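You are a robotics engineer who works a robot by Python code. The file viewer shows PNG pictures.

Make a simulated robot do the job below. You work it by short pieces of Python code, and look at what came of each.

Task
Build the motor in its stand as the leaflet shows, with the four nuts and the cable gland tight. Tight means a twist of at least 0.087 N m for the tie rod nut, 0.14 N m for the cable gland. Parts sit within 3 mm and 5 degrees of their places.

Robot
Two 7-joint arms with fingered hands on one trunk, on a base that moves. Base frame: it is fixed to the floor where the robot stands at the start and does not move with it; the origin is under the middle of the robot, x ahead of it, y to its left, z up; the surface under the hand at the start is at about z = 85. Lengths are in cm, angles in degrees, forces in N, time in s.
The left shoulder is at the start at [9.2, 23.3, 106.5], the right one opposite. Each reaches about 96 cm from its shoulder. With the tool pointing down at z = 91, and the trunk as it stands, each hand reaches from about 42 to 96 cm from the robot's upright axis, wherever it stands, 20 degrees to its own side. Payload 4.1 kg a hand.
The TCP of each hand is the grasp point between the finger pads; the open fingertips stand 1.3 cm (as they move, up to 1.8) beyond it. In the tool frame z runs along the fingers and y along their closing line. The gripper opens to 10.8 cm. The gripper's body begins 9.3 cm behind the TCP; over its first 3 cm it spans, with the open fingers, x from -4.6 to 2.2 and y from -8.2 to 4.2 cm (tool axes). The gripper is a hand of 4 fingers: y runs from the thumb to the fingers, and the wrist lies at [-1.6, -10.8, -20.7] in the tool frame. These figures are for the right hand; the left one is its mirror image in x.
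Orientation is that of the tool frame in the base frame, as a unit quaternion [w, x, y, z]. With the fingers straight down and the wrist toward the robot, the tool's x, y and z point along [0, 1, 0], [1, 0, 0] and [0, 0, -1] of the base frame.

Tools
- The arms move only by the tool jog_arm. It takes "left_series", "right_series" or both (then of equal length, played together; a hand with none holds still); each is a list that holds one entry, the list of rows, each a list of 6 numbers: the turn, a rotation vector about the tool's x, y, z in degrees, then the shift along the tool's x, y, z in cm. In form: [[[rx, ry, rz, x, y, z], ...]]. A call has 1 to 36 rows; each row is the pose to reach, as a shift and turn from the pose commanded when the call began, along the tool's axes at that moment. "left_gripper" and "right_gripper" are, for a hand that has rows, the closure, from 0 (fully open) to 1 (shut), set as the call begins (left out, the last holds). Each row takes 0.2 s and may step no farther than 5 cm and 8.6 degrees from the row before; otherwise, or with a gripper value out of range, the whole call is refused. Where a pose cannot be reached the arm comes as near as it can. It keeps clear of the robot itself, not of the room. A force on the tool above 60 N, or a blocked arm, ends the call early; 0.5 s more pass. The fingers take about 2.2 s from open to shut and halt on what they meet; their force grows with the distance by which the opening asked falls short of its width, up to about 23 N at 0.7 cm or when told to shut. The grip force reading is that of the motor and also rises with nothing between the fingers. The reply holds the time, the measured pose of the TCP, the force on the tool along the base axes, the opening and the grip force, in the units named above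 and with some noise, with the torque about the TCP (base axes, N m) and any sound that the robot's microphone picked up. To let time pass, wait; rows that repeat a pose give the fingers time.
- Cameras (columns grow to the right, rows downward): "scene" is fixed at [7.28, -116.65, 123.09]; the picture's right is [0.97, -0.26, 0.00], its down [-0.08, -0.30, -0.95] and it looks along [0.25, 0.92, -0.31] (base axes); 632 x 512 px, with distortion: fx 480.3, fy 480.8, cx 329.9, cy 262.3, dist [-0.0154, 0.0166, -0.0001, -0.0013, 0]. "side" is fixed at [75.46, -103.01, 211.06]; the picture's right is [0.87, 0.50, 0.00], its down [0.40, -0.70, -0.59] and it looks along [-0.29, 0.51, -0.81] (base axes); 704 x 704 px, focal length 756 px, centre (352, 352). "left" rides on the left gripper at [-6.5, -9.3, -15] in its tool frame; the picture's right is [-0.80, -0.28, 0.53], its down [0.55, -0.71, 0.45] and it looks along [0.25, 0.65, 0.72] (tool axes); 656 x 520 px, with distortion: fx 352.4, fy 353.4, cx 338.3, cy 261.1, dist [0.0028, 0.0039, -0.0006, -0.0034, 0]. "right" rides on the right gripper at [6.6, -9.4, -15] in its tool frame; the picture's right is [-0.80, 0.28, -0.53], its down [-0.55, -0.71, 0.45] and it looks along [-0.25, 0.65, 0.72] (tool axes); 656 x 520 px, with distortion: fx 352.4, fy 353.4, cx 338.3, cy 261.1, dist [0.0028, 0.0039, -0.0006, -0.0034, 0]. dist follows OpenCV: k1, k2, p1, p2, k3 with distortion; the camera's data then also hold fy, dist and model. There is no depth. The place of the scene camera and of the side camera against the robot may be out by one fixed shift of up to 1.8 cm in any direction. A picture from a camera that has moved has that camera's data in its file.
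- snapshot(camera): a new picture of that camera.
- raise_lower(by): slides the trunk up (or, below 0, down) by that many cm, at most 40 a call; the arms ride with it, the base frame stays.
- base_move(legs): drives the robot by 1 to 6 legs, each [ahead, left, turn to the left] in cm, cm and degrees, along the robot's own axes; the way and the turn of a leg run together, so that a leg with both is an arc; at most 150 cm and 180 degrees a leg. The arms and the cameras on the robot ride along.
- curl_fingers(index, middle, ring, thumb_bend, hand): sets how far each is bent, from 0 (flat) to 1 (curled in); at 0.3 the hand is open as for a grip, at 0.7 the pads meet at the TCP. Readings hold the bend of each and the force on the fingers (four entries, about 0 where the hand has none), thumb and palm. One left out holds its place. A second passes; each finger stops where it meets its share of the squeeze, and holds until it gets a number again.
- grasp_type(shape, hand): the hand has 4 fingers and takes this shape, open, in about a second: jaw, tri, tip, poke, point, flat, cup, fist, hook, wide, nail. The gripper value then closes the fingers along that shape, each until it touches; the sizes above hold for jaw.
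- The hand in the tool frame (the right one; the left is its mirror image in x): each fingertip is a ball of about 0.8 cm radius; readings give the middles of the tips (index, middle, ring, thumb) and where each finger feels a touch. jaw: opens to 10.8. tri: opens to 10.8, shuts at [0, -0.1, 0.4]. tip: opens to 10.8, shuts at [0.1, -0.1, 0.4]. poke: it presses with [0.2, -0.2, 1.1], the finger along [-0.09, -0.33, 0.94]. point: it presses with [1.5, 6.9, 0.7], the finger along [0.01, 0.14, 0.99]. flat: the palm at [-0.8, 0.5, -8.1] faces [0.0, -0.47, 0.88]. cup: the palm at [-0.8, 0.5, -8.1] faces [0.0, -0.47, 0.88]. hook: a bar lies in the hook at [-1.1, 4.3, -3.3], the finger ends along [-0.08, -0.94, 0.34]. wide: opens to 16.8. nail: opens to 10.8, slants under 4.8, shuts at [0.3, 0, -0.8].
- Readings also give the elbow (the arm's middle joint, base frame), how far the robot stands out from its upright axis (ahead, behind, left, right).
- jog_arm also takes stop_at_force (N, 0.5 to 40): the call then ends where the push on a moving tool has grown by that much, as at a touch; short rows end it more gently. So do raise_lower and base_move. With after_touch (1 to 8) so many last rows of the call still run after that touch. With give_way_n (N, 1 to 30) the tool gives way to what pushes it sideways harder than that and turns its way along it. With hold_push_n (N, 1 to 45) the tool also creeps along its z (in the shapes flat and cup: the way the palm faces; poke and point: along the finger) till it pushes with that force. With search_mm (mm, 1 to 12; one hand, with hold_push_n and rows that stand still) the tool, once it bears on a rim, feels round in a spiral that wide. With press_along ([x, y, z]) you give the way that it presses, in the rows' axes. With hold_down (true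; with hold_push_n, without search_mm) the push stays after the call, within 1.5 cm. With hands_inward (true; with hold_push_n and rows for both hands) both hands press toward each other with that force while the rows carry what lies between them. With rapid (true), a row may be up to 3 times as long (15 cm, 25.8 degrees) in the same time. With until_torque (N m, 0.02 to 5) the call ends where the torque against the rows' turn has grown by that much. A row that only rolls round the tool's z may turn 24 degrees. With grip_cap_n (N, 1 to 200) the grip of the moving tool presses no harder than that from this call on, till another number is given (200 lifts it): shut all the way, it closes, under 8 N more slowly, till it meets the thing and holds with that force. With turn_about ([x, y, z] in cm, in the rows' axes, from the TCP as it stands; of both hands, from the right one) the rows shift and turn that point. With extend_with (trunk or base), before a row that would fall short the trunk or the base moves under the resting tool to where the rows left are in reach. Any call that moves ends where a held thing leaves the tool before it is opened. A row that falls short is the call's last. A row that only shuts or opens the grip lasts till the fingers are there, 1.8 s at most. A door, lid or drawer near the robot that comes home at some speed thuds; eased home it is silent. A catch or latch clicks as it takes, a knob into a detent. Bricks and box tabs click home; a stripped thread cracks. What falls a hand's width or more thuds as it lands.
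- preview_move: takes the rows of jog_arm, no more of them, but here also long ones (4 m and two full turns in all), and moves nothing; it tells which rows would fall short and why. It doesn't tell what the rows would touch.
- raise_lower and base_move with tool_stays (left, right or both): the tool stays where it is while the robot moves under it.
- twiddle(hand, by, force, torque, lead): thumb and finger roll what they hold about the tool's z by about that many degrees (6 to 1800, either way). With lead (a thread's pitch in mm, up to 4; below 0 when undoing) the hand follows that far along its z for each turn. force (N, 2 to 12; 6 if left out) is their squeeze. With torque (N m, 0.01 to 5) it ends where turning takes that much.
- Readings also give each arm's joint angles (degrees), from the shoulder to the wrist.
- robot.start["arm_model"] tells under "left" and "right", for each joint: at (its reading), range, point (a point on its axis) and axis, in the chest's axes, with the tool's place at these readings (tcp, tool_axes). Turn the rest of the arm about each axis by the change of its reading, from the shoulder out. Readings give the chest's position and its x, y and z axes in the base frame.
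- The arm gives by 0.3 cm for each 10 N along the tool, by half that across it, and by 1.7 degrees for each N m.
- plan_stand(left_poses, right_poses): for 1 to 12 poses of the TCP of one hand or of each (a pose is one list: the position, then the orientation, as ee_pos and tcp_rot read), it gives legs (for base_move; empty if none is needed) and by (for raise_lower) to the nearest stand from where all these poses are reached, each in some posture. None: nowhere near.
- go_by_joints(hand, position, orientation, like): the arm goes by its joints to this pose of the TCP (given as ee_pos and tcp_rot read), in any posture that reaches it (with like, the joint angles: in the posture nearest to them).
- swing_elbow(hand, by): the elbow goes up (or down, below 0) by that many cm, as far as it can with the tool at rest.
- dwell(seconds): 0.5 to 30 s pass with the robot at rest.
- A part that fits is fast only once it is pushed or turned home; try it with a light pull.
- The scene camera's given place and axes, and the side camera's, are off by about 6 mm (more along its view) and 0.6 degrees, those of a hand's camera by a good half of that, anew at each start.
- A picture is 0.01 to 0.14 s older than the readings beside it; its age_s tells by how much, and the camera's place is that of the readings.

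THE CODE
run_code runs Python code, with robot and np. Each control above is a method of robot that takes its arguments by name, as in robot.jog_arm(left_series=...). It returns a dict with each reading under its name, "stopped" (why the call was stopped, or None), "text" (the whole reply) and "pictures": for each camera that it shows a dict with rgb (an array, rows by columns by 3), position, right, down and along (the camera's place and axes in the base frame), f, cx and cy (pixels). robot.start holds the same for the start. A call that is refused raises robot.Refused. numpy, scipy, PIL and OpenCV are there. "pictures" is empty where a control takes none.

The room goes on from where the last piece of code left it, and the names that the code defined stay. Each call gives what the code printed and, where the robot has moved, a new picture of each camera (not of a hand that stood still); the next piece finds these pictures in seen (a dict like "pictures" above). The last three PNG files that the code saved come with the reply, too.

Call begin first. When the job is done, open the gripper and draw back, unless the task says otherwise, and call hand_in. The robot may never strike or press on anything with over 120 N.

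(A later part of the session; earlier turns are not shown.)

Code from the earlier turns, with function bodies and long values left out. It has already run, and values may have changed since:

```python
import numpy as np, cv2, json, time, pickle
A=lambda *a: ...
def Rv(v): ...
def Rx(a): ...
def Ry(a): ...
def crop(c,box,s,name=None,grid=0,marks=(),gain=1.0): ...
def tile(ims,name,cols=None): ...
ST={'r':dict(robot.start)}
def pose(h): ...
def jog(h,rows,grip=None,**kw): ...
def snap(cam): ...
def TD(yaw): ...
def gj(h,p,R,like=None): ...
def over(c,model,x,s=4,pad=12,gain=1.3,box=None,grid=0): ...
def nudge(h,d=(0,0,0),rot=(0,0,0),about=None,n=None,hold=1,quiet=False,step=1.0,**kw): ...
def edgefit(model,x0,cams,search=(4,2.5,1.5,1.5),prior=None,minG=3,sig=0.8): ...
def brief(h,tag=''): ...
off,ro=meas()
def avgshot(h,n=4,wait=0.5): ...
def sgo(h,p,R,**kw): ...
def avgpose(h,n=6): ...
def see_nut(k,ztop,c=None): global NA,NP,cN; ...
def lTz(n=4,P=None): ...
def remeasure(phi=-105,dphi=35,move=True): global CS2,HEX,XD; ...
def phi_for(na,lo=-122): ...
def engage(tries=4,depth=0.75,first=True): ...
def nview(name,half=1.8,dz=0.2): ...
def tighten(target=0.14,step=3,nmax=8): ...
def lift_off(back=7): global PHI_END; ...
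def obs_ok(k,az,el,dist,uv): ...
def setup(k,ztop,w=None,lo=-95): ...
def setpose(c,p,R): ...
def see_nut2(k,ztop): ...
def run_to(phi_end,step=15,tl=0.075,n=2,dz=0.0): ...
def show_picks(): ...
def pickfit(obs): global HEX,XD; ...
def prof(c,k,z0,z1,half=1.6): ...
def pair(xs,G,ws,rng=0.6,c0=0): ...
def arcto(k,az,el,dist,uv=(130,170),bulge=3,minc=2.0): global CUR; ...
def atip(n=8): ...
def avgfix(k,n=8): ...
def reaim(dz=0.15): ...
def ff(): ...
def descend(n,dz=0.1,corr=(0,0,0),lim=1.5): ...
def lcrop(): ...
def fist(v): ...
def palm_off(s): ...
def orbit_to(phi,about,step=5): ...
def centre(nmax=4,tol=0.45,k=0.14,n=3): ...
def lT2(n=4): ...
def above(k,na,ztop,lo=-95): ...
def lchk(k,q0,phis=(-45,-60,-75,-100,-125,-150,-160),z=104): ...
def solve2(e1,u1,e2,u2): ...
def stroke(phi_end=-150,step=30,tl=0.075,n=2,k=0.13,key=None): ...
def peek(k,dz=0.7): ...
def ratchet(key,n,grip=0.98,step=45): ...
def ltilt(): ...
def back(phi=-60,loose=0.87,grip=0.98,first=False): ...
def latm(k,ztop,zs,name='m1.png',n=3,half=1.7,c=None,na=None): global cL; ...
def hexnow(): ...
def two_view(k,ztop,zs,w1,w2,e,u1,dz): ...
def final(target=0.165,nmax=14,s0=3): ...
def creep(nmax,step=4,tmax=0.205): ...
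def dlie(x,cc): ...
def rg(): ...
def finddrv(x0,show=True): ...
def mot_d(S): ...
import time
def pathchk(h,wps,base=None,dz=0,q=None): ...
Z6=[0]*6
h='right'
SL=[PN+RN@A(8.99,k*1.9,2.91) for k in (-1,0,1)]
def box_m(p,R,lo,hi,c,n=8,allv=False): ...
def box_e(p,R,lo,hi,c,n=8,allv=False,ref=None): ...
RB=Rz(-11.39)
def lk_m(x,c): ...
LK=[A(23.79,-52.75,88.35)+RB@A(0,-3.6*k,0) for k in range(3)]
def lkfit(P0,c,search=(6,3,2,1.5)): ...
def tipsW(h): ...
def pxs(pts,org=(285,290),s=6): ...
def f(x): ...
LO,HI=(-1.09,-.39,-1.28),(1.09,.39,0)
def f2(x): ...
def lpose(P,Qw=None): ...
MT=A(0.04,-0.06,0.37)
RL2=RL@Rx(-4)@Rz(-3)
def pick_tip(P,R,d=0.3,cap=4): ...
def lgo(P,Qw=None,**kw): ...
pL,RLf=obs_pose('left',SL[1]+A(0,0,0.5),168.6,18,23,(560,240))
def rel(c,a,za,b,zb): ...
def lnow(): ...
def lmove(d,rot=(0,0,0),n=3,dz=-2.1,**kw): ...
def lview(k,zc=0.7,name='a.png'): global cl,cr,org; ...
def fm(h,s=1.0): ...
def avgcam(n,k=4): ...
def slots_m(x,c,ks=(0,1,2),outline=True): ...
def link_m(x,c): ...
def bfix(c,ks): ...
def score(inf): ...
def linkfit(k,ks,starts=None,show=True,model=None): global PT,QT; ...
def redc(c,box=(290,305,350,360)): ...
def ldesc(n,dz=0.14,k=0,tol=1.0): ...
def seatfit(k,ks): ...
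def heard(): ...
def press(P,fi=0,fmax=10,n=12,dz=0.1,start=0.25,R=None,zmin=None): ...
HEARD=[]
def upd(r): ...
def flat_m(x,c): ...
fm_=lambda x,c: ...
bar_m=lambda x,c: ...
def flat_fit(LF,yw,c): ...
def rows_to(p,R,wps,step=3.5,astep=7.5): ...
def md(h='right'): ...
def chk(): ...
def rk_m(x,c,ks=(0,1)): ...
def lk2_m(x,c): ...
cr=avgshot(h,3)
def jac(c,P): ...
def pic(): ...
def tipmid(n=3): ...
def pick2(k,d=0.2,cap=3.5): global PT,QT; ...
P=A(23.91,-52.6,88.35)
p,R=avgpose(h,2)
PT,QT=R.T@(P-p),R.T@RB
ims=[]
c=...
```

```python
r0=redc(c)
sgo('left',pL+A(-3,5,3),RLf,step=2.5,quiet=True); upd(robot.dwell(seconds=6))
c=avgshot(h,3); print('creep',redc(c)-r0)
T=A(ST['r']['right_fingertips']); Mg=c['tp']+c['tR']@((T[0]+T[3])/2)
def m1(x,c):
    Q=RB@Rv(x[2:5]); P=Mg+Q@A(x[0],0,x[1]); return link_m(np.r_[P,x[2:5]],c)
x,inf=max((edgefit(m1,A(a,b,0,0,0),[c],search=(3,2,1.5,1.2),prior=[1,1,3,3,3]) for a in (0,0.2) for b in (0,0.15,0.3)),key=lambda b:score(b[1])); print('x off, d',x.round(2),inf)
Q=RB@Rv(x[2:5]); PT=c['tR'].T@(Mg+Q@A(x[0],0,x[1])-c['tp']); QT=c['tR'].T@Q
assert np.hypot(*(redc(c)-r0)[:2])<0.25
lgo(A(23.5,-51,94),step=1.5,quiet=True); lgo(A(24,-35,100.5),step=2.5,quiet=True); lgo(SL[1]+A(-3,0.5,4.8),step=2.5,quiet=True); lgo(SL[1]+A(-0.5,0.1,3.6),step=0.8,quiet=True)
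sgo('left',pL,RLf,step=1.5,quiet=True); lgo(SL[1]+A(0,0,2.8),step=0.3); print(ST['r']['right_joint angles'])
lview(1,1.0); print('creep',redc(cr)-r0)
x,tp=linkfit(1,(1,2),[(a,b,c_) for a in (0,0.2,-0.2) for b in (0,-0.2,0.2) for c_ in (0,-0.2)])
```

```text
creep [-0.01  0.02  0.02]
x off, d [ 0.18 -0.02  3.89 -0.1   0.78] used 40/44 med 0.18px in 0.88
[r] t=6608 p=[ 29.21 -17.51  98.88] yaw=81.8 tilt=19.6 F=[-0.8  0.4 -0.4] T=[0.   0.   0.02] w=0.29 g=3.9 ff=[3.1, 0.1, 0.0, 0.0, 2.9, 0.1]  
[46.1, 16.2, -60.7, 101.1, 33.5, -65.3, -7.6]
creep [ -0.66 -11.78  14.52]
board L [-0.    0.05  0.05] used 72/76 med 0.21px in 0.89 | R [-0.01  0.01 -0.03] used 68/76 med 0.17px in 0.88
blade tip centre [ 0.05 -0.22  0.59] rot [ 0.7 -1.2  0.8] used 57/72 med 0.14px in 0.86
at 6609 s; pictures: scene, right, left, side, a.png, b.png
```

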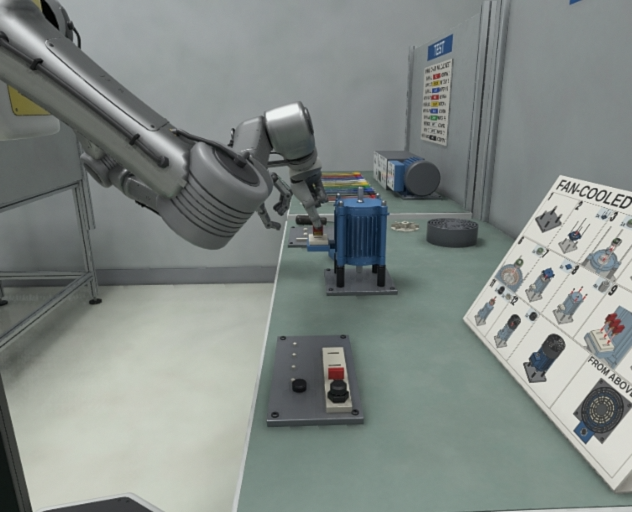

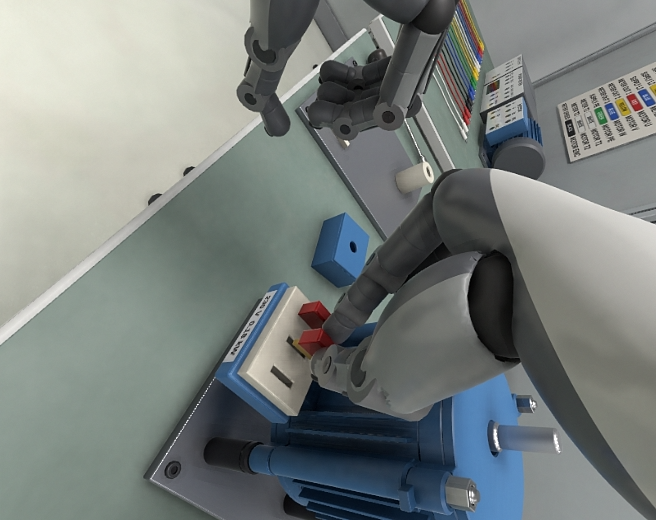

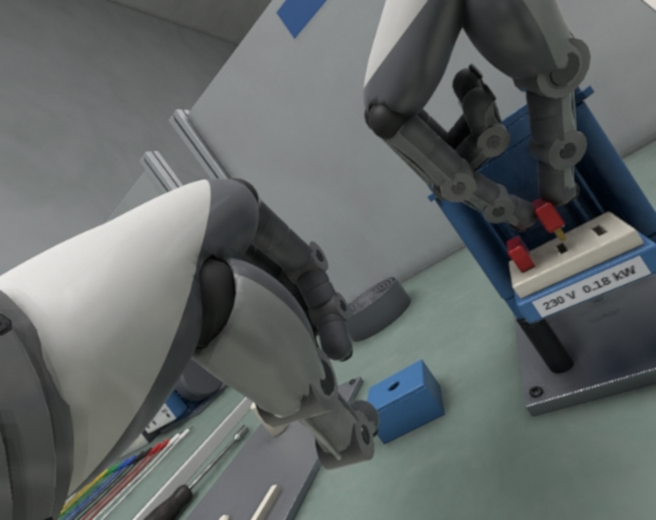

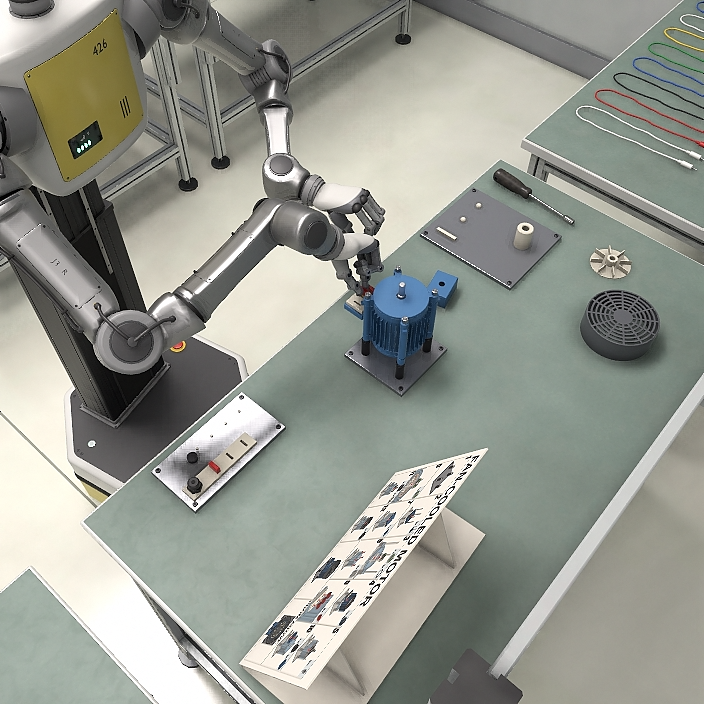

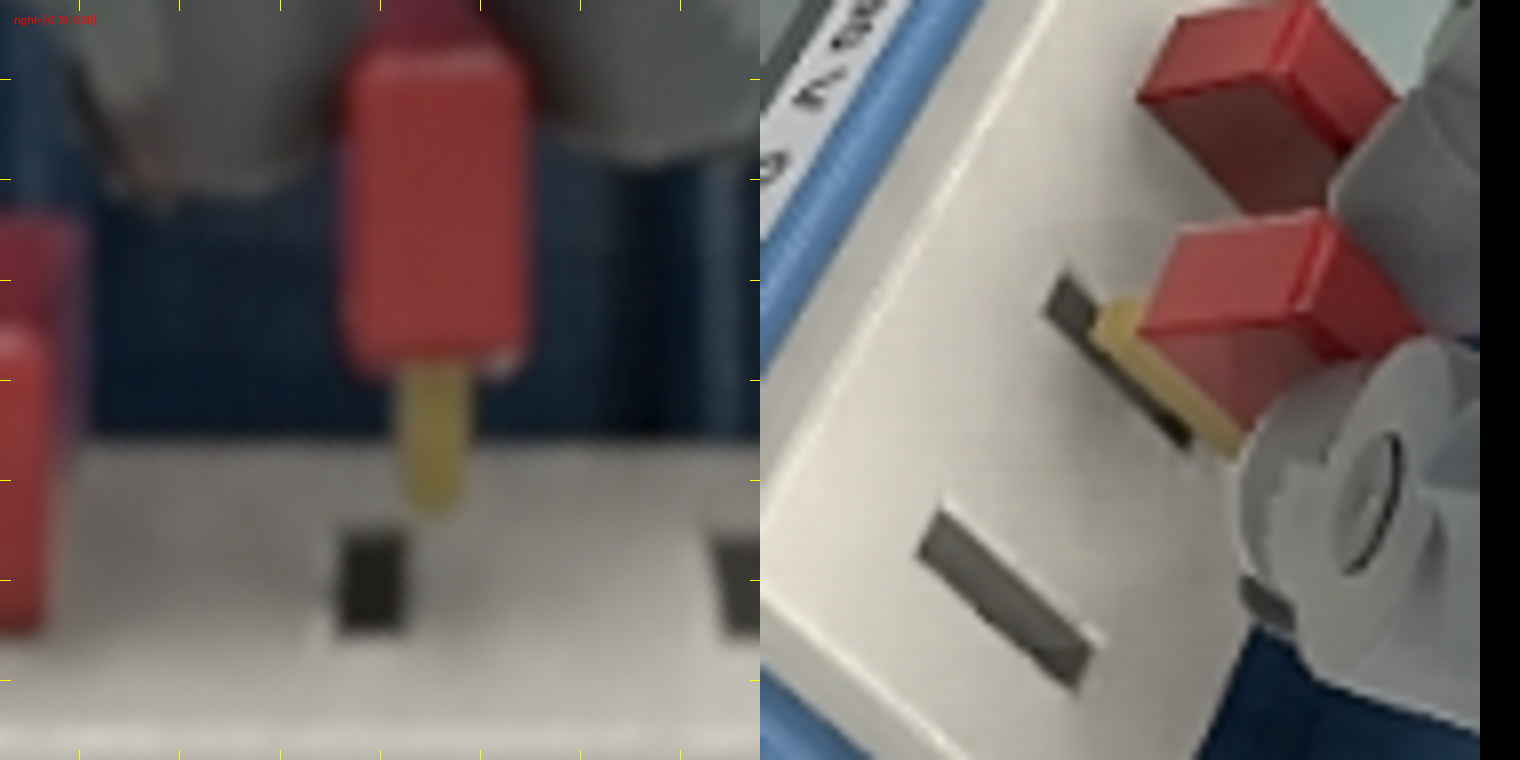

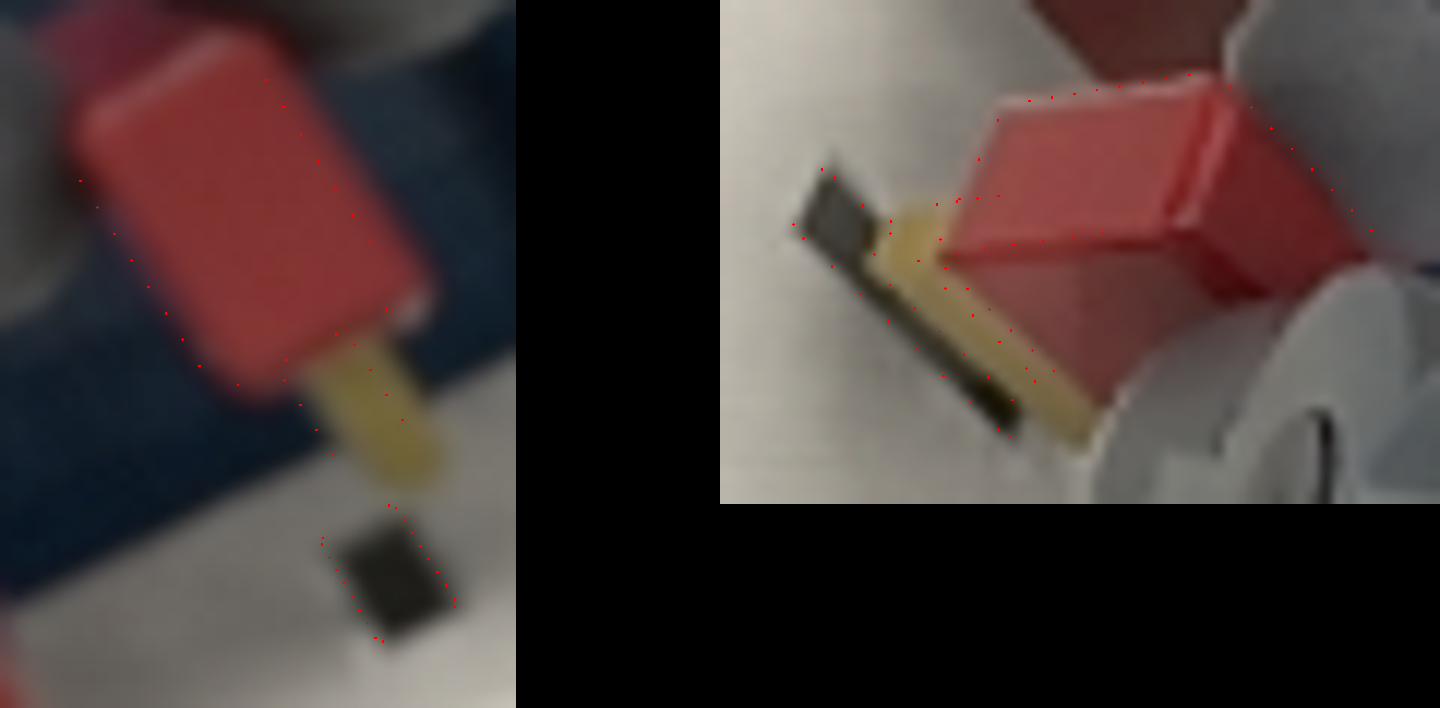

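```python
PT=PT+pose(h)[1].T@(RB@A(-0.05,-0.09,0.08))
lmove((0,0.31,-0.3)); lview(1); x,tp=linkfit(1,(1,2),[(0,0,0),(0,0.08,0),(0,-0.08,0),(0.05,0,-0.1)])
```

```text
[r] t=6610 p=[ 29.28 -17.19  98.63] yaw=81.7 tilt=19.7 F=[ 0.   0.2 -0.3] T=[ 0.    0.03 -0.02] w=0.29 g=3.7 ff=[3.0, 0.0, 0.0, 0.1, 3.0, 0.1]  
board L [-0.    0.03  0.05] used 71/76 med 0.27px in 0.83 | R [-0.01 -0.03 -0.04] used 73/76 med 0.24px in 0.86
blade tip centre [-0.05  0.11  0.32] rot [ 0.9 -1.1  0.8] used 60/72 med 0.27px in 0.87
at 6610 s; pictures: scene, right, side, a.png, b.png
```

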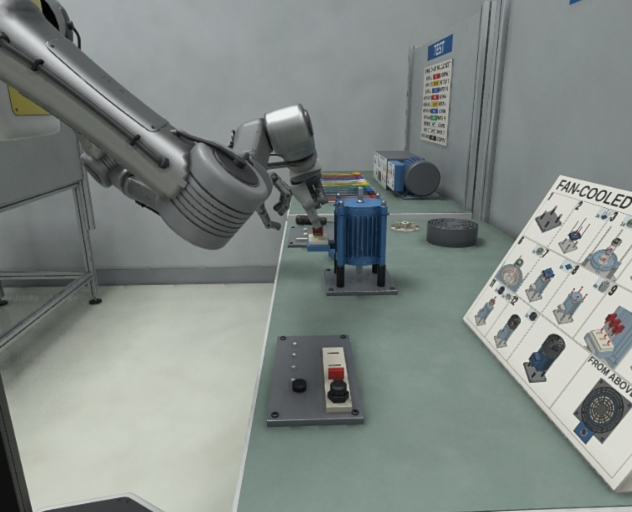

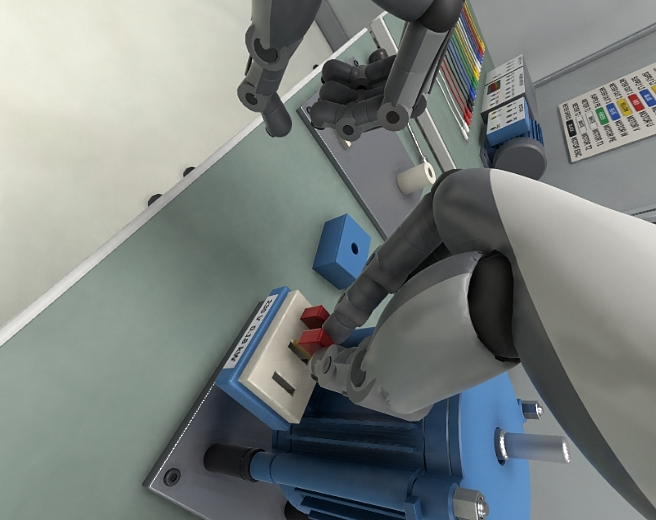

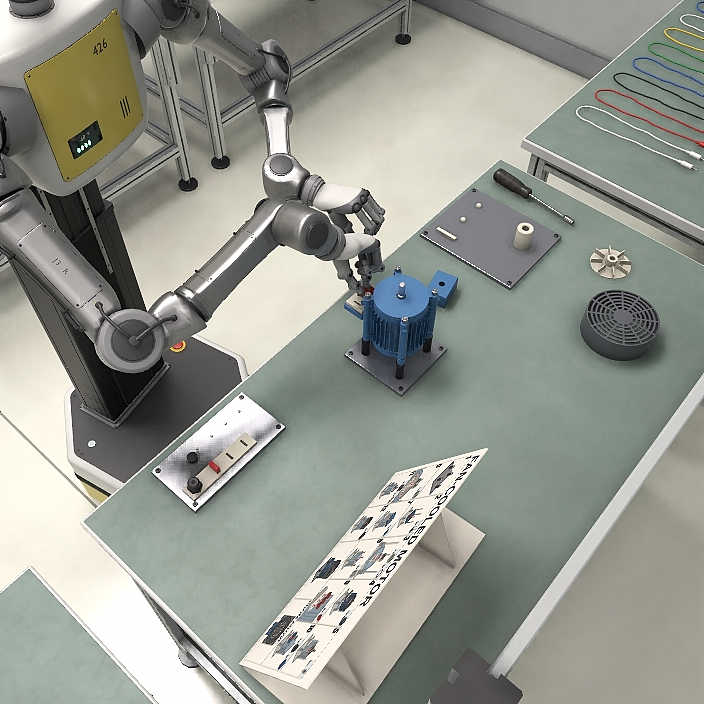

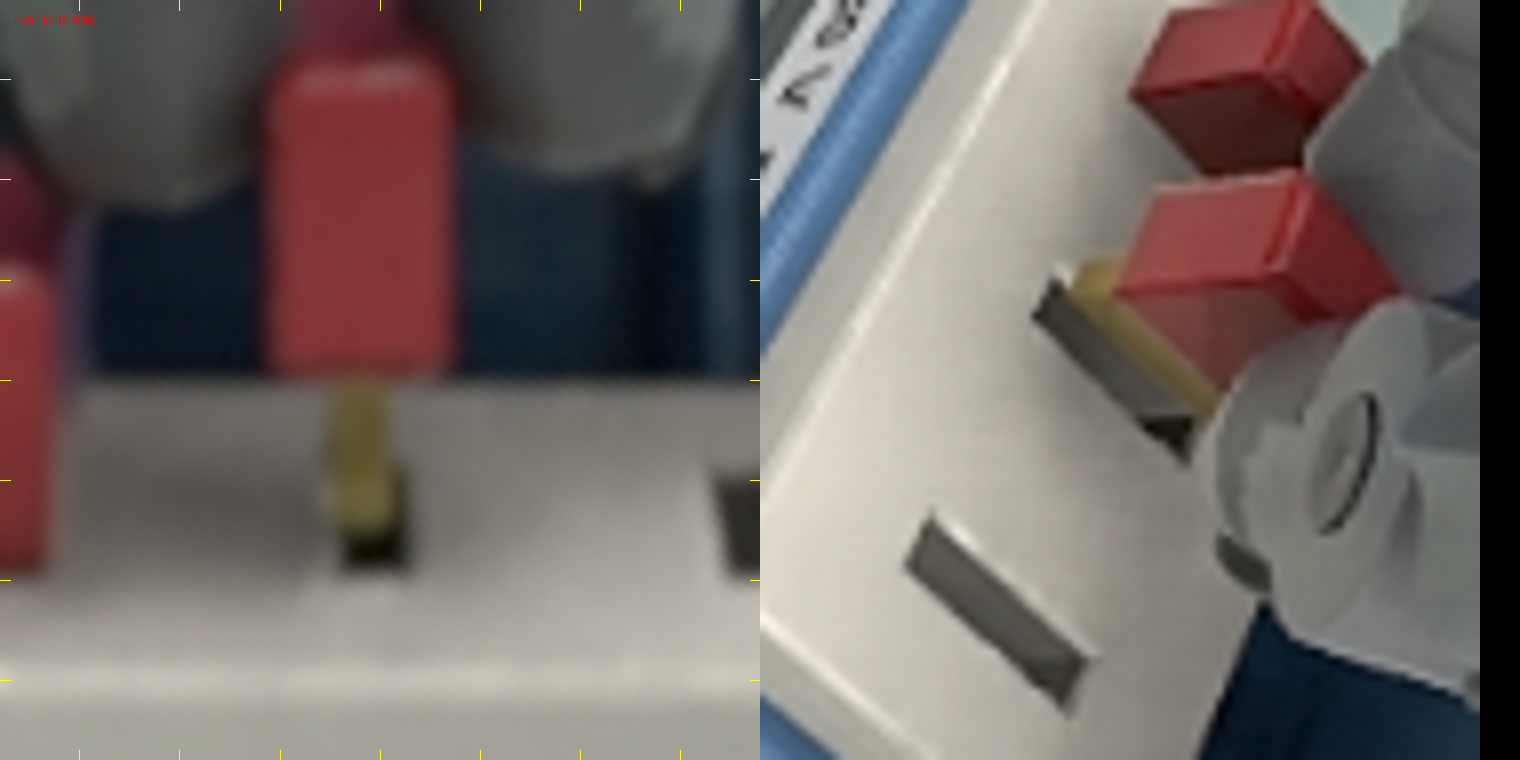

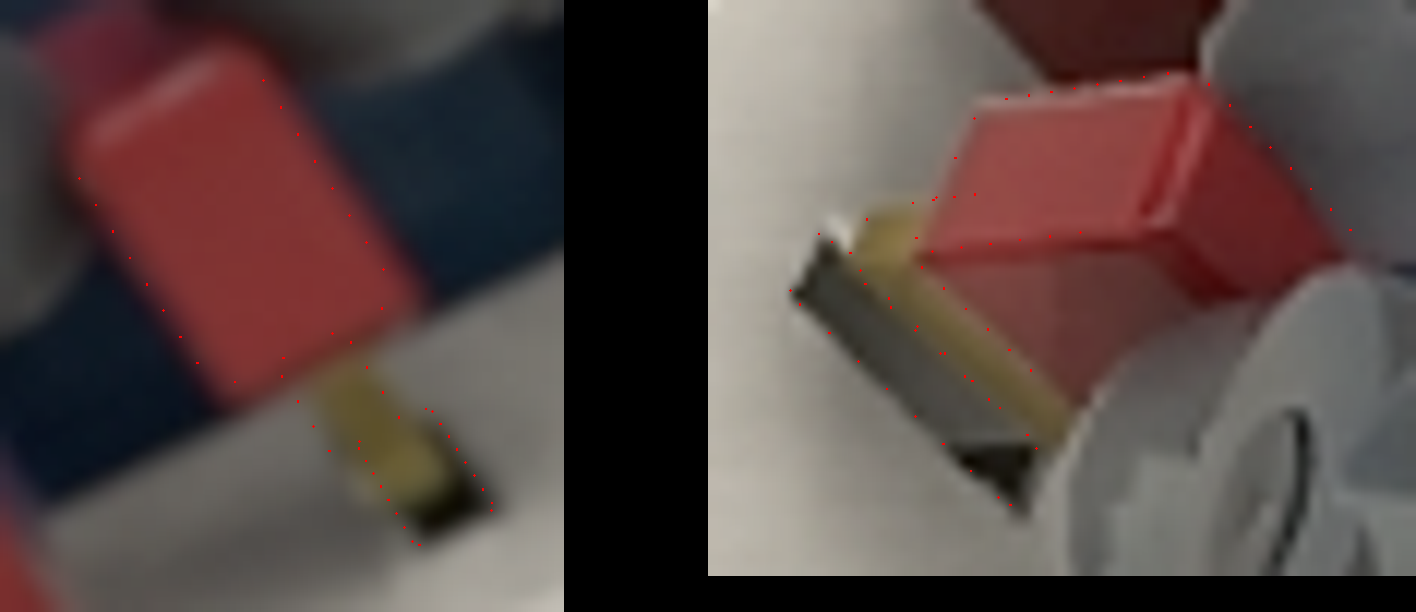

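```python
lmove((0.03,-0.07,0),(5,0,0),dz=-2.15); lview(1); x,tp=linkfit(1,(1,2),[(0,0,0),(0,0.08,0),(0,-0.08,0),(0.05,0,-0.1)],show=False)
```

```text
[r] t=6611 p=[ 29.21 -17.45  98.78] yaw=81.7 tilt=20.3 F=[ 0.8  0.1 -1. ] T=[-0.02  0.   -0.02] w=0.29 g=3.8 ff=[3.0, 0.1, 0.0, 0.1, 3.0, 0.0]  
board L [-0.    0.03  0.05] used 74/76 med 0.20px in 0.82 | R [ 0.02 -0.01 -0.01] used 69/76 med 0.16px in 0.90
blade tip centre [-0.01  0.    0.45] rot [ 5.8 -0.9 -0.2] used 59/72 med 0.29px in 0.80
at 6612 s; pictures: scene, right, side, a.png
```

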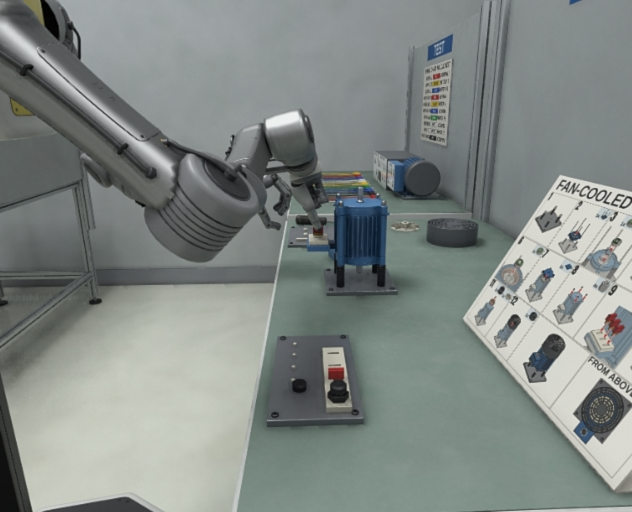

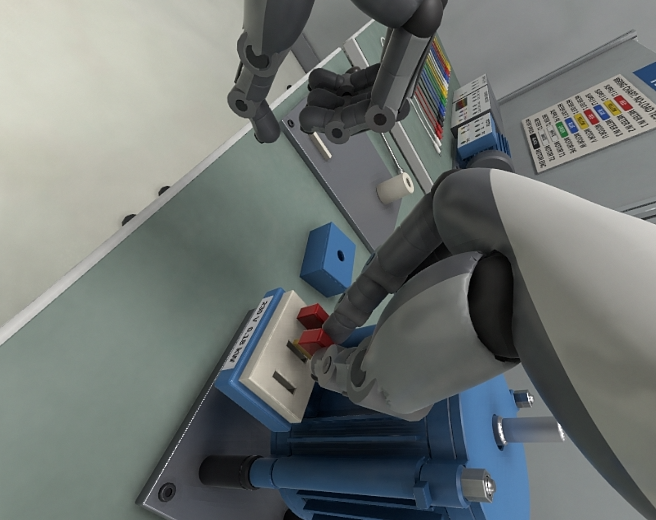

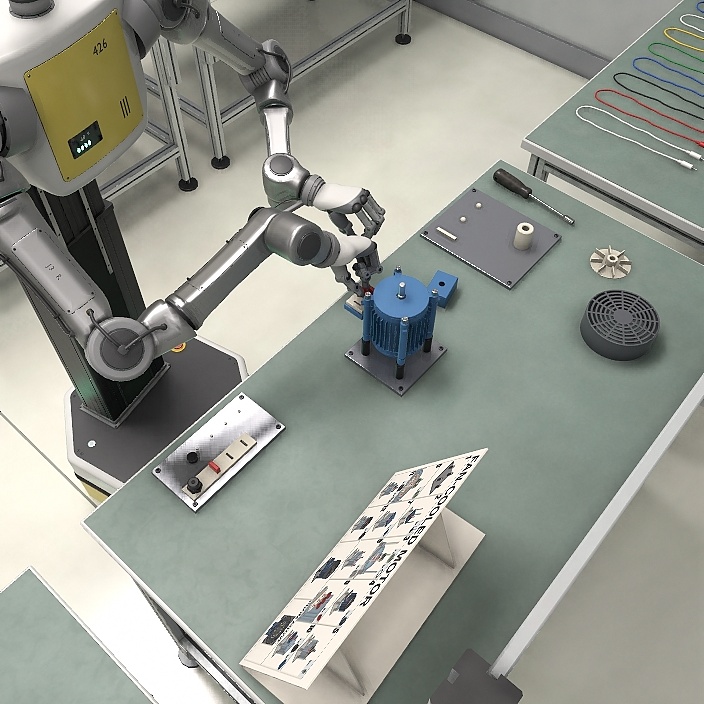

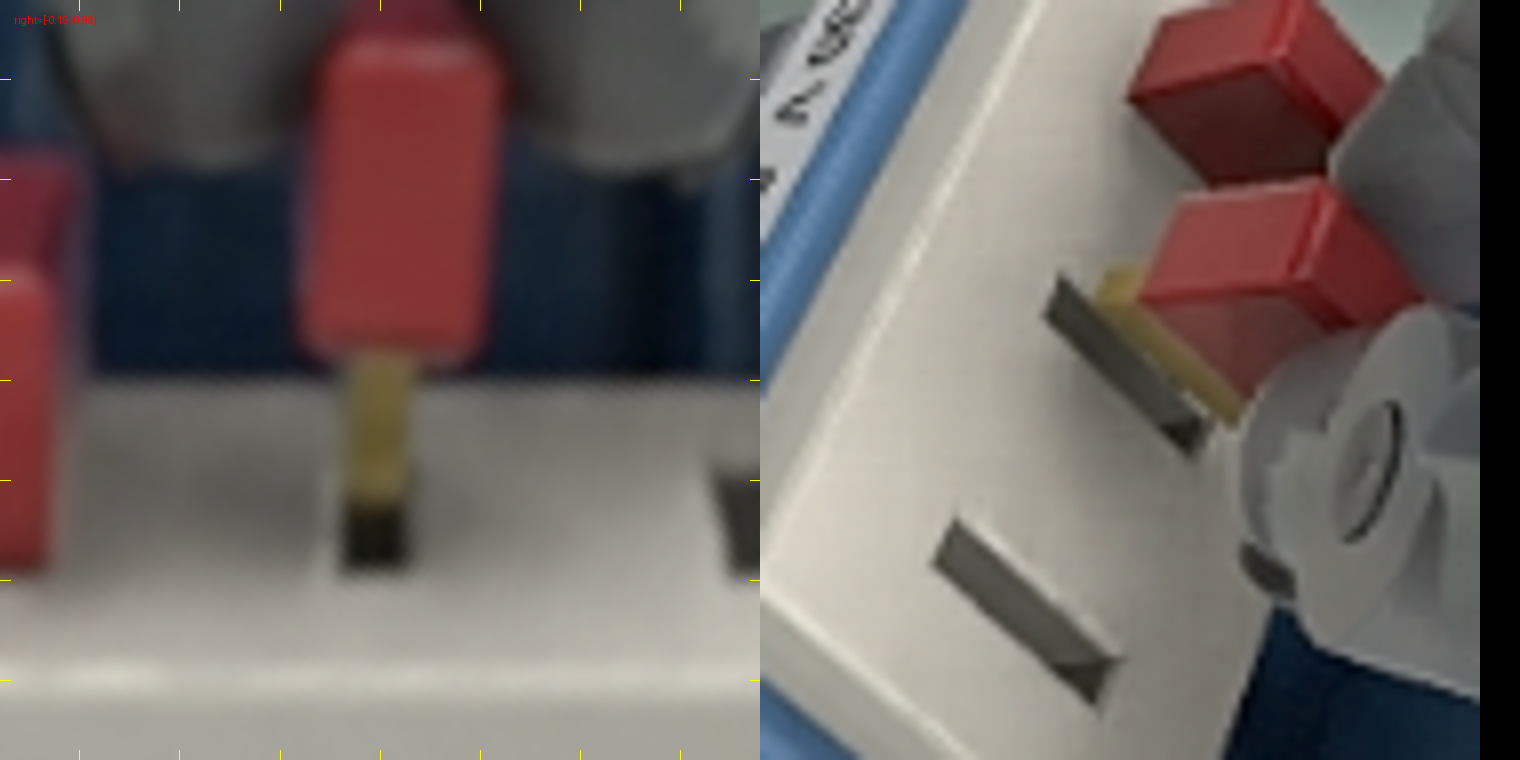

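```python
_redc=redc
redc=lambda c,box=(292,330,345,360): _redc(c,box)
ldesc(4,0.14,k=1,tol=0.9)
```

```text
0 0.6 [ 29.34 -17.69  98.18] [ 0.1 -0.1 -0.2] [ 0.1 -0.3 -0.3] 3.0 2.8
1 0.9 [ 29.3  -17.63  97.89] [-9.1  1.9  2.9] [-0.8 -0.1 -0.7] 0.1 0.0
shifted
at 6613 s; pictures: scene, right, side, a.png
```

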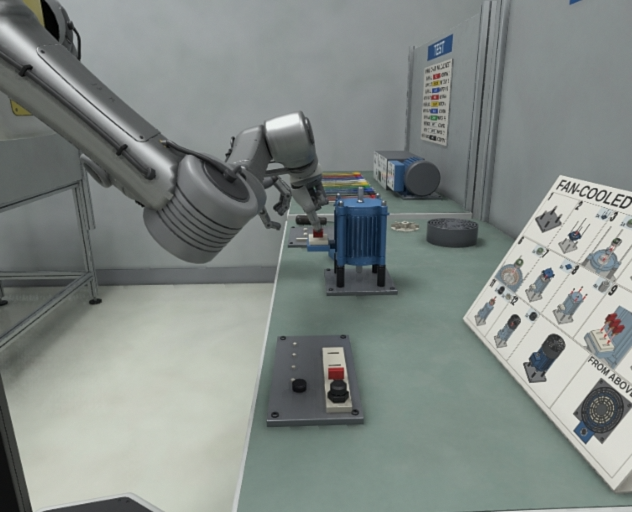

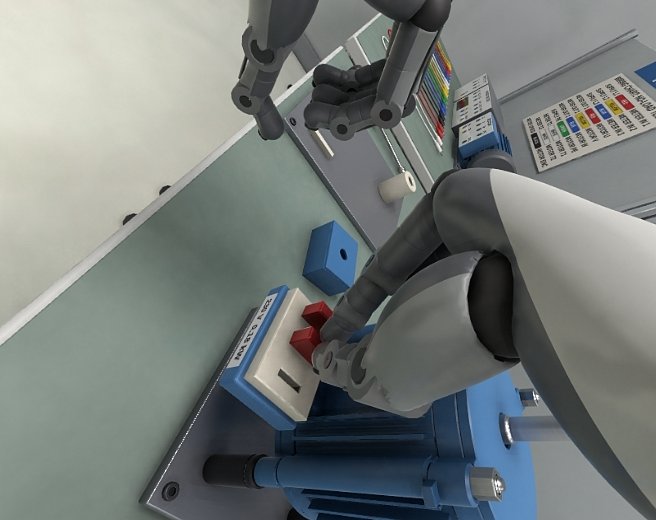

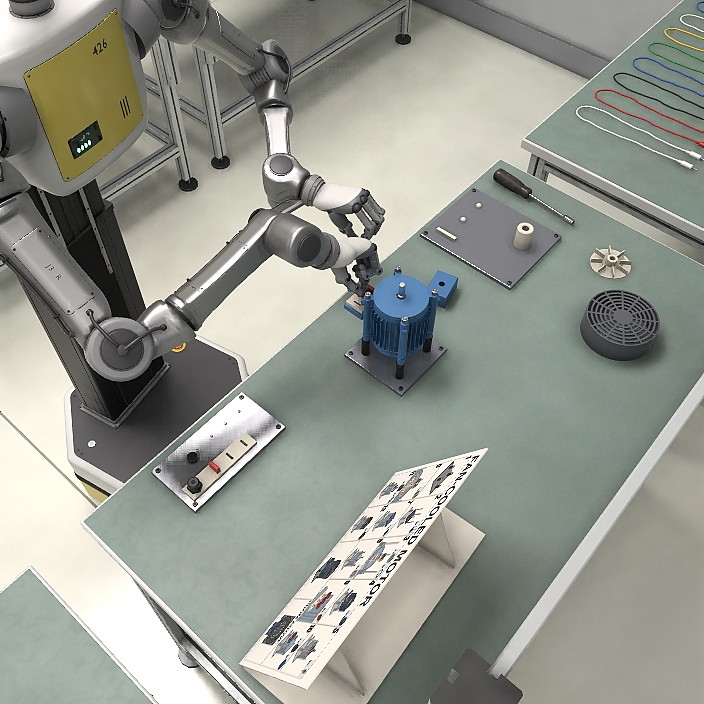

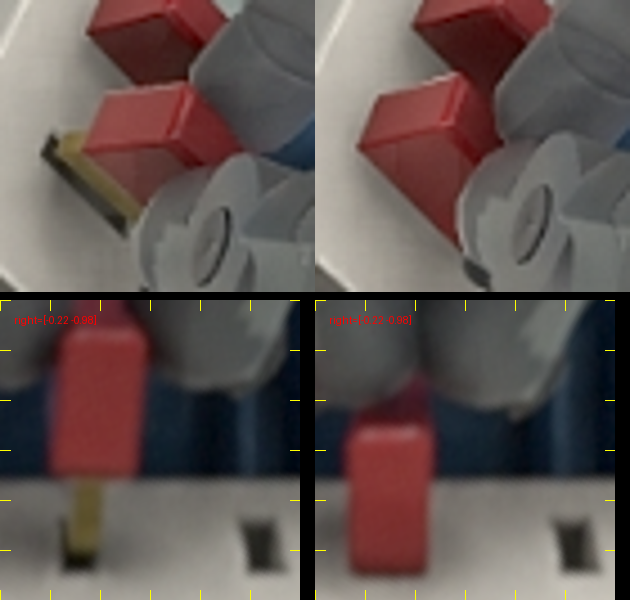

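```python
nudge(h,(0,0,1.3),step=0.4,quiet=True); jog(h,[Z6]*3,grip=0.85)
press(SL[1]+A(0,0,1.47),fmax=8,start=0.35,R=RL2)
nudge(h,(0,0,1.6),step=0.4,quiet=True); lview(1); seatfit(0,(2,)); seatfit(1,(2,)); print(HEARD)
```

```text
HEARD snap 6619.4
0 [-0.1  -0.19  0.99] F [0.9 0.7 1.4] ff 1.3 0.0 snap
link 0 top centre rel. slot [0.   0.05 1.53] rot [ 0.9 -5.1  0.5] used 77/96 med 0.30px in 0.79
link 1 top centre rel. slot [0.05 0.04 1.44] rot [-0.1  0.7 -0.2] used 95/96 med 0.33px in 0.82
[(6399.3, 'snap'), (6619.4, 'snap')]
at 6621 s; pictures: scene, right, side, a.png
```

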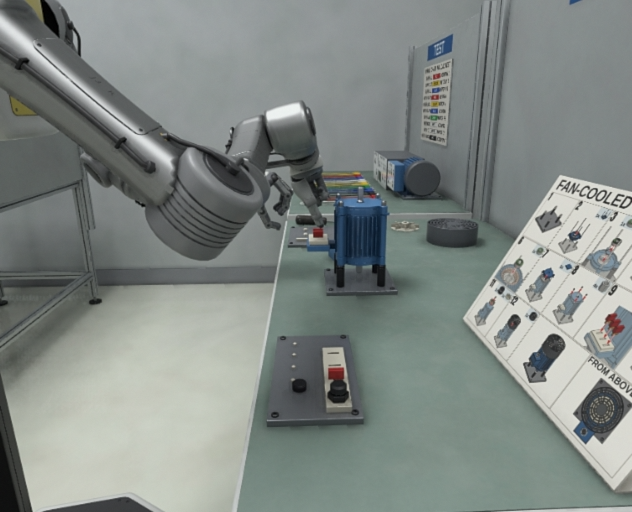

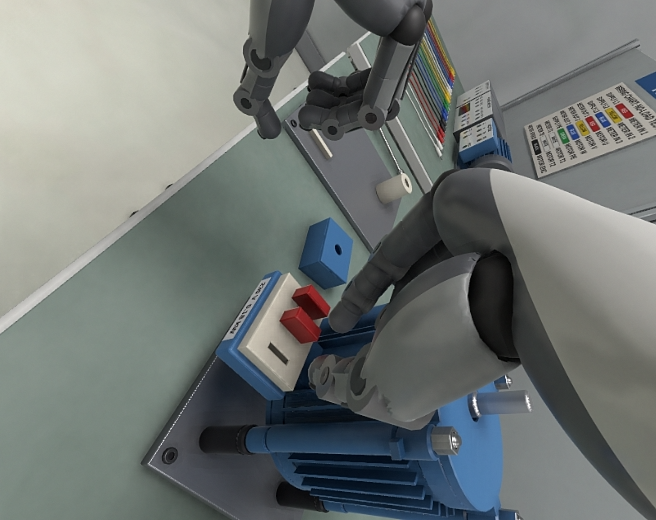

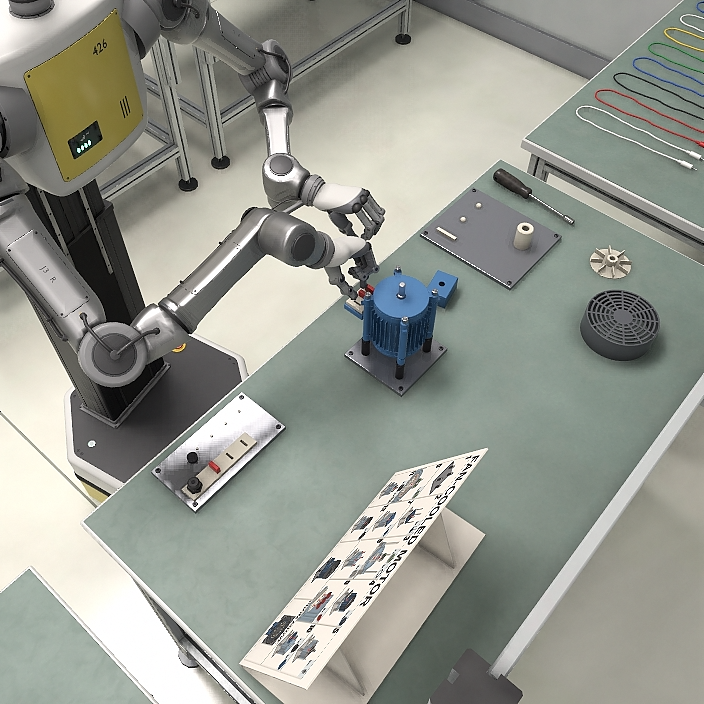

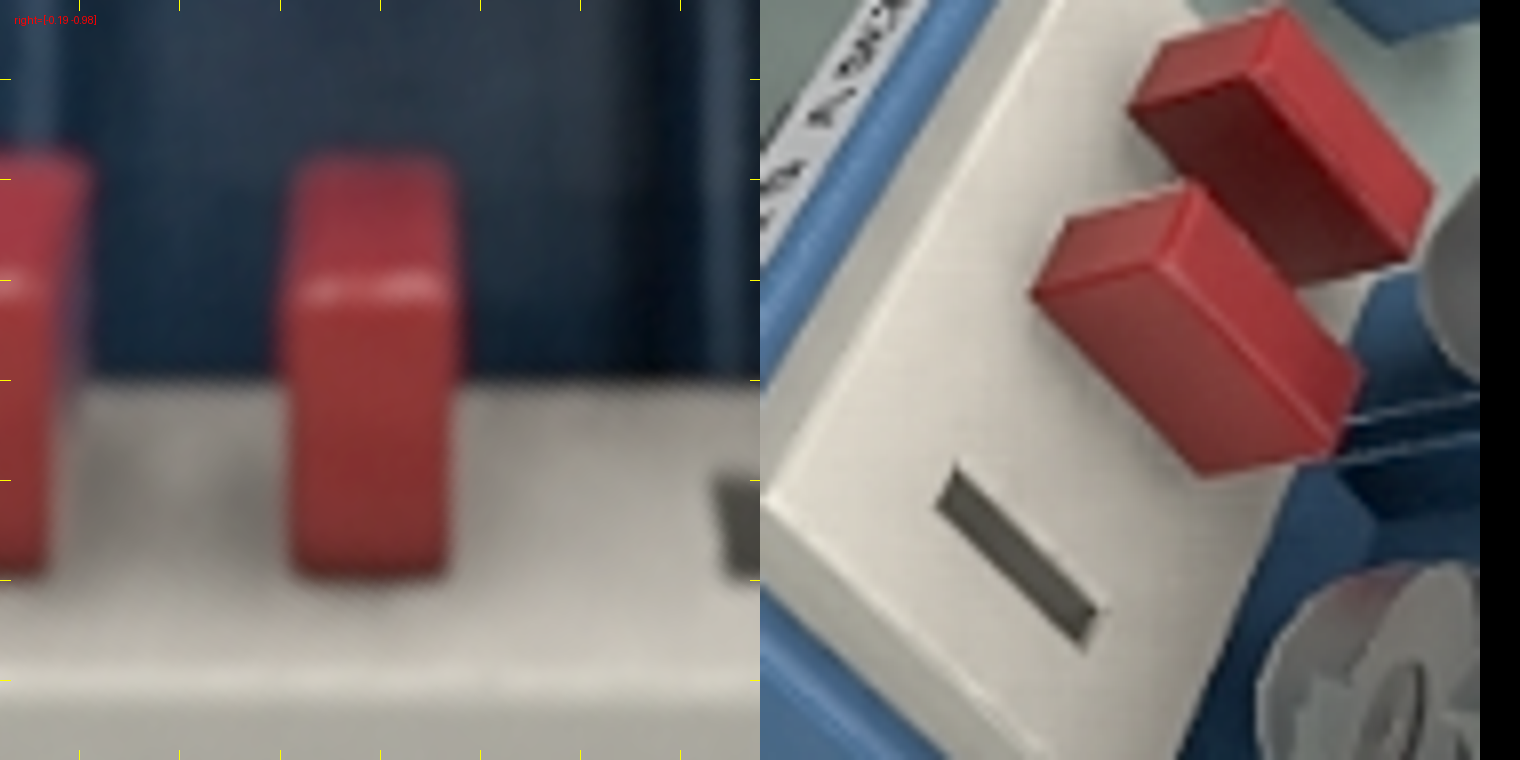

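```python
nudge(h,(-3,0,2),step=1.5,quiet=True); sgo('left',pL+A(-3,5,3),RLf,step=2.5,quiet=True)
sgo(h,(24,-35,101),RL2,step=3,quiet=True); jog(h,[Z6]*2,grip=0.85)
sgo(h,LK[2]+A(0,0,5)-RL2@MT,RL2,step=2.5,quiet=True); sgo(h,LK[2]+A(0,0,2.3)-RL2@MT,RL2,step=1,quiet=True,stop_at_force=4)
c=avgshot(h,3); c=setpose(c,*avgpose(h,2)); P,inf=lkfit(LK[2],c); P[2]=88.35; print(P,inf)
sgo(h,P+A(0,0,0.4)-RL2@MT,RL2,step=0.5,quiet=True,stop_at_force=4)
def relfit(P):
    c=avgshot(h,2); Pc,inf=lkfit(P,c,search=(4,3,2,1.5)); T=c['tp']+A(ST['r']['right_fingertips'])[[0,3]]@c['tR'].T; return (T.mean(0)-Pc)@RB,inf
for it in range(3):
    e,inf=relfit(P); print(e.round(2),inf); d=A(0,0,-0.1)-e
    if np.abs(d).max()<0.06: break
    nudge(h,RB@d*0.9,n=2,quiet=True)
jog(h,[Z6]*8,grip=1.0,grip_cap_n=3.5); brief(h)
nudge(h,(0,0,1.5),step=0.25); c=avgshot(h,2); r0=redc(c); c=avgshot(h,3,wait=5); print('creep',redc(c)-r0)
T=A(ST['r']['right_fingertips']); Mg=c['tp']+c['tR']@((T[0]+T[3])/2)
x,inf=max((edgefit(m1,A(a,b,0,0,0),[c],search=(3,2,1.5,1.2),prior=[1,1,3,3,3]) for a in (-.2,0,0.2) for b in (0,0.15,0.3)),key=lambda b:score(b[1])); print('x off, d',x.round(2),inf)
Q=RB@Rv(x[2:5]); PT=c['tR'].T@(Mg+Q@A(x[0],0,x[1])-c['tp']); QT=c['tR'].T@Q
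over(c,m1,x,8,pad=20).save('a.png'); time.sleep(0.3)
```

```text
[ 22.41 -59.65  88.35] used 48/48 med 0.11px in 0.96
[0.04 0.2  0.52] used 44/48 med 0.15px in 0.84
[ 0.06  0.01 -0.04] used 42/48 med 0.12px in 0.90
[r] t=6637 p=[ 22.22 -59.74  88.62] yaw=82.9 tilt=20.4 F=[0.2 0.1 0.8] T=[ 0.03 -0.02 -0.01] w=0.33 g=3.7 ff=[3.9, 0.0, 0.0, 0.1, 3.8, 0.0]  
[r] t=6639 p=[ 22.34 -59.76  90.05] yaw=82.9 tilt=20.4 F=[ 0.1  0.  -0.2] T=[ 0.   -0.02 -0.02] w=0.38 g=2.9 ff=[3.8, 0.1, 0.1, 0.1, 3.8, 0.0]  
creep [0.23 0.13 0.43]
x off, d [ 0.07  0.1  -0.33 -0.56 -1.18] used 42/44 med 0.17px in 0.98
at 6644 s; pictures: scene, right, left, side, a.png
```

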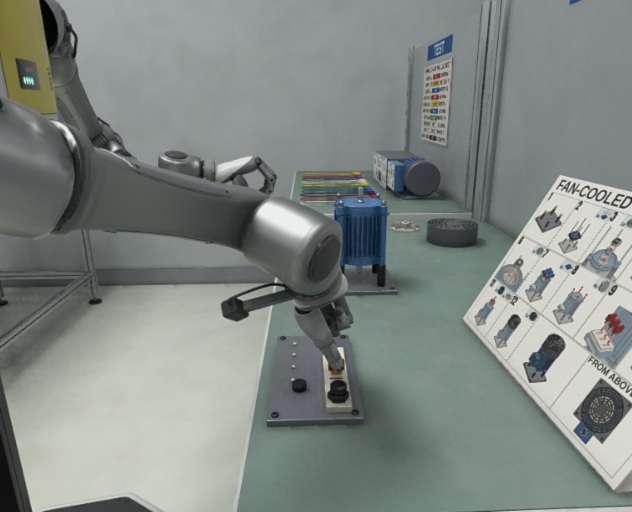

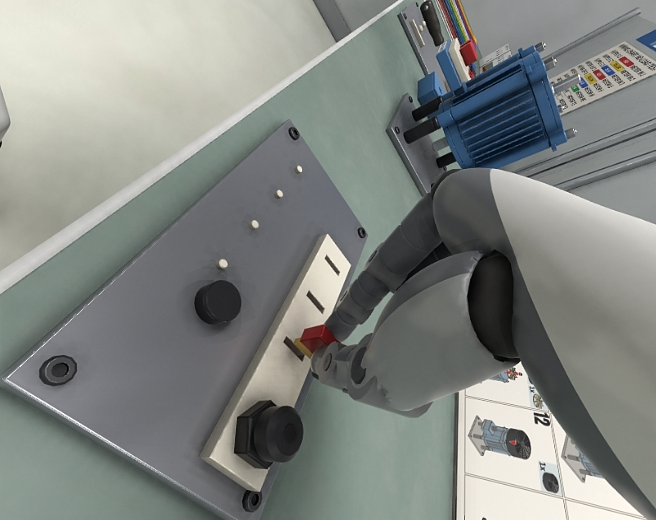

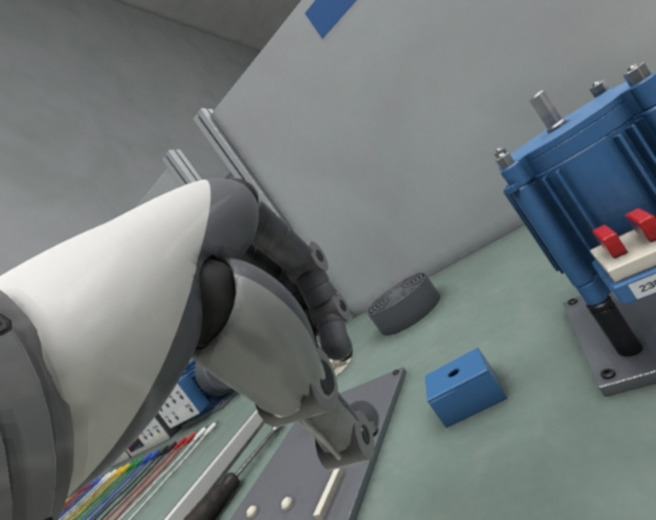

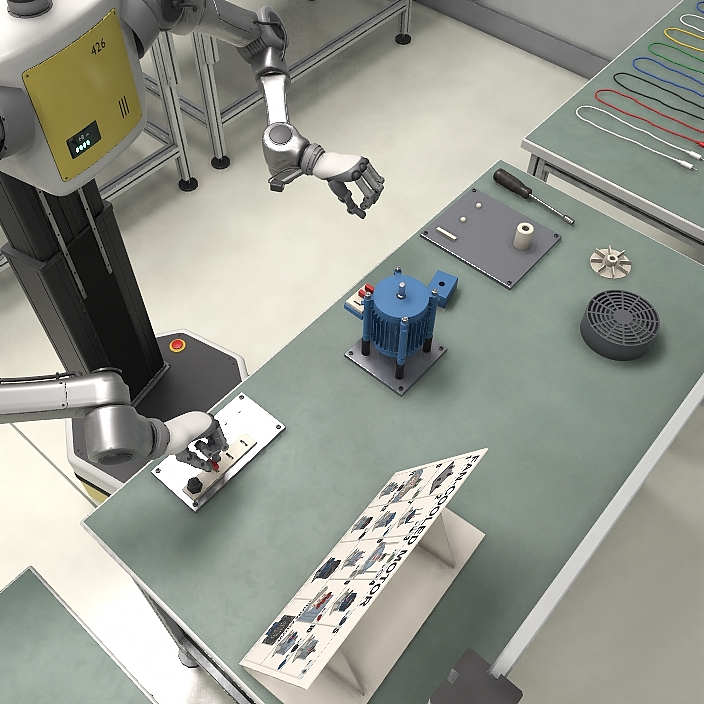

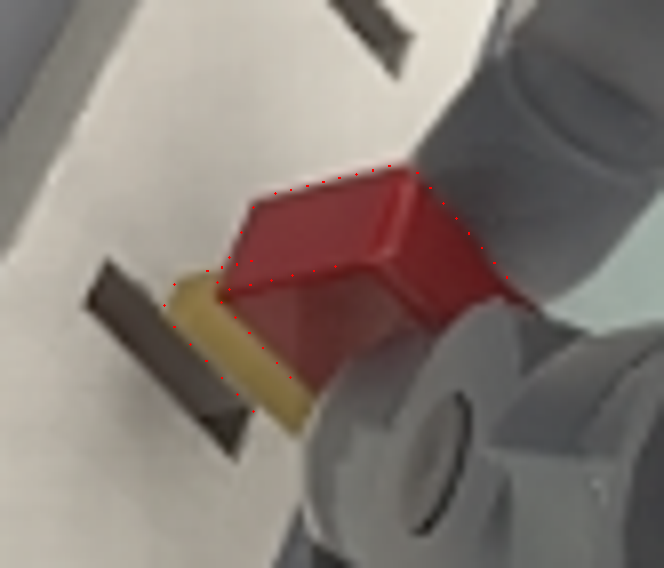

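```python
r0=redc(c); c=avgshot(h,3,wait=3); d=redc(c)-r0; print('creep',d); assert np.hypot(*d[:2])<0.25
QW=RB@Rx(5); off=QW@A(0,0,2.15)
lgo(A(23,-56,94),step=1.5,quiet=True); lgo(A(24,-36,100.5),step=2.5,quiet=True); lgo(SL[2]+A(-3,0.5,4.8),QW,step=2.5,quiet=True); lgo(SL[2]+off+A(-0.5,0.1,1.5),QW,step=0.8,quiet=True)
pL2=pL+RB@A(0,-1.9,0); sgo('left',pL2,RLf,step=1.5,quiet=True); lgo(SL[2]+off+RB@A(0,0.15,0.7),QW,step=0.3); print(ST['r']['right_joint angles'])
lview(2,1.0)
x,tp=linkfit(2,(2,),[(a,b,c_) for a in (0,0.2,-0.2) for b in (0,-0.2,0.2) for c_ in (0,-0.2)])
```

```text
creep [-0.58 -0.05 -0.46]
Traceback (most recent call last):
  File "code743", line 1, in <module>
    r0=redc(c); c=avgshot(h,3,wait=3); d=redc(c)-r0; print('creep',d); assert np.hypot(*d[:2])<0.25
                                                                              ^^^^^^^^^^^^^^^^^^^^^
AssertionError
at 6647 s; pictures: scene, side
```

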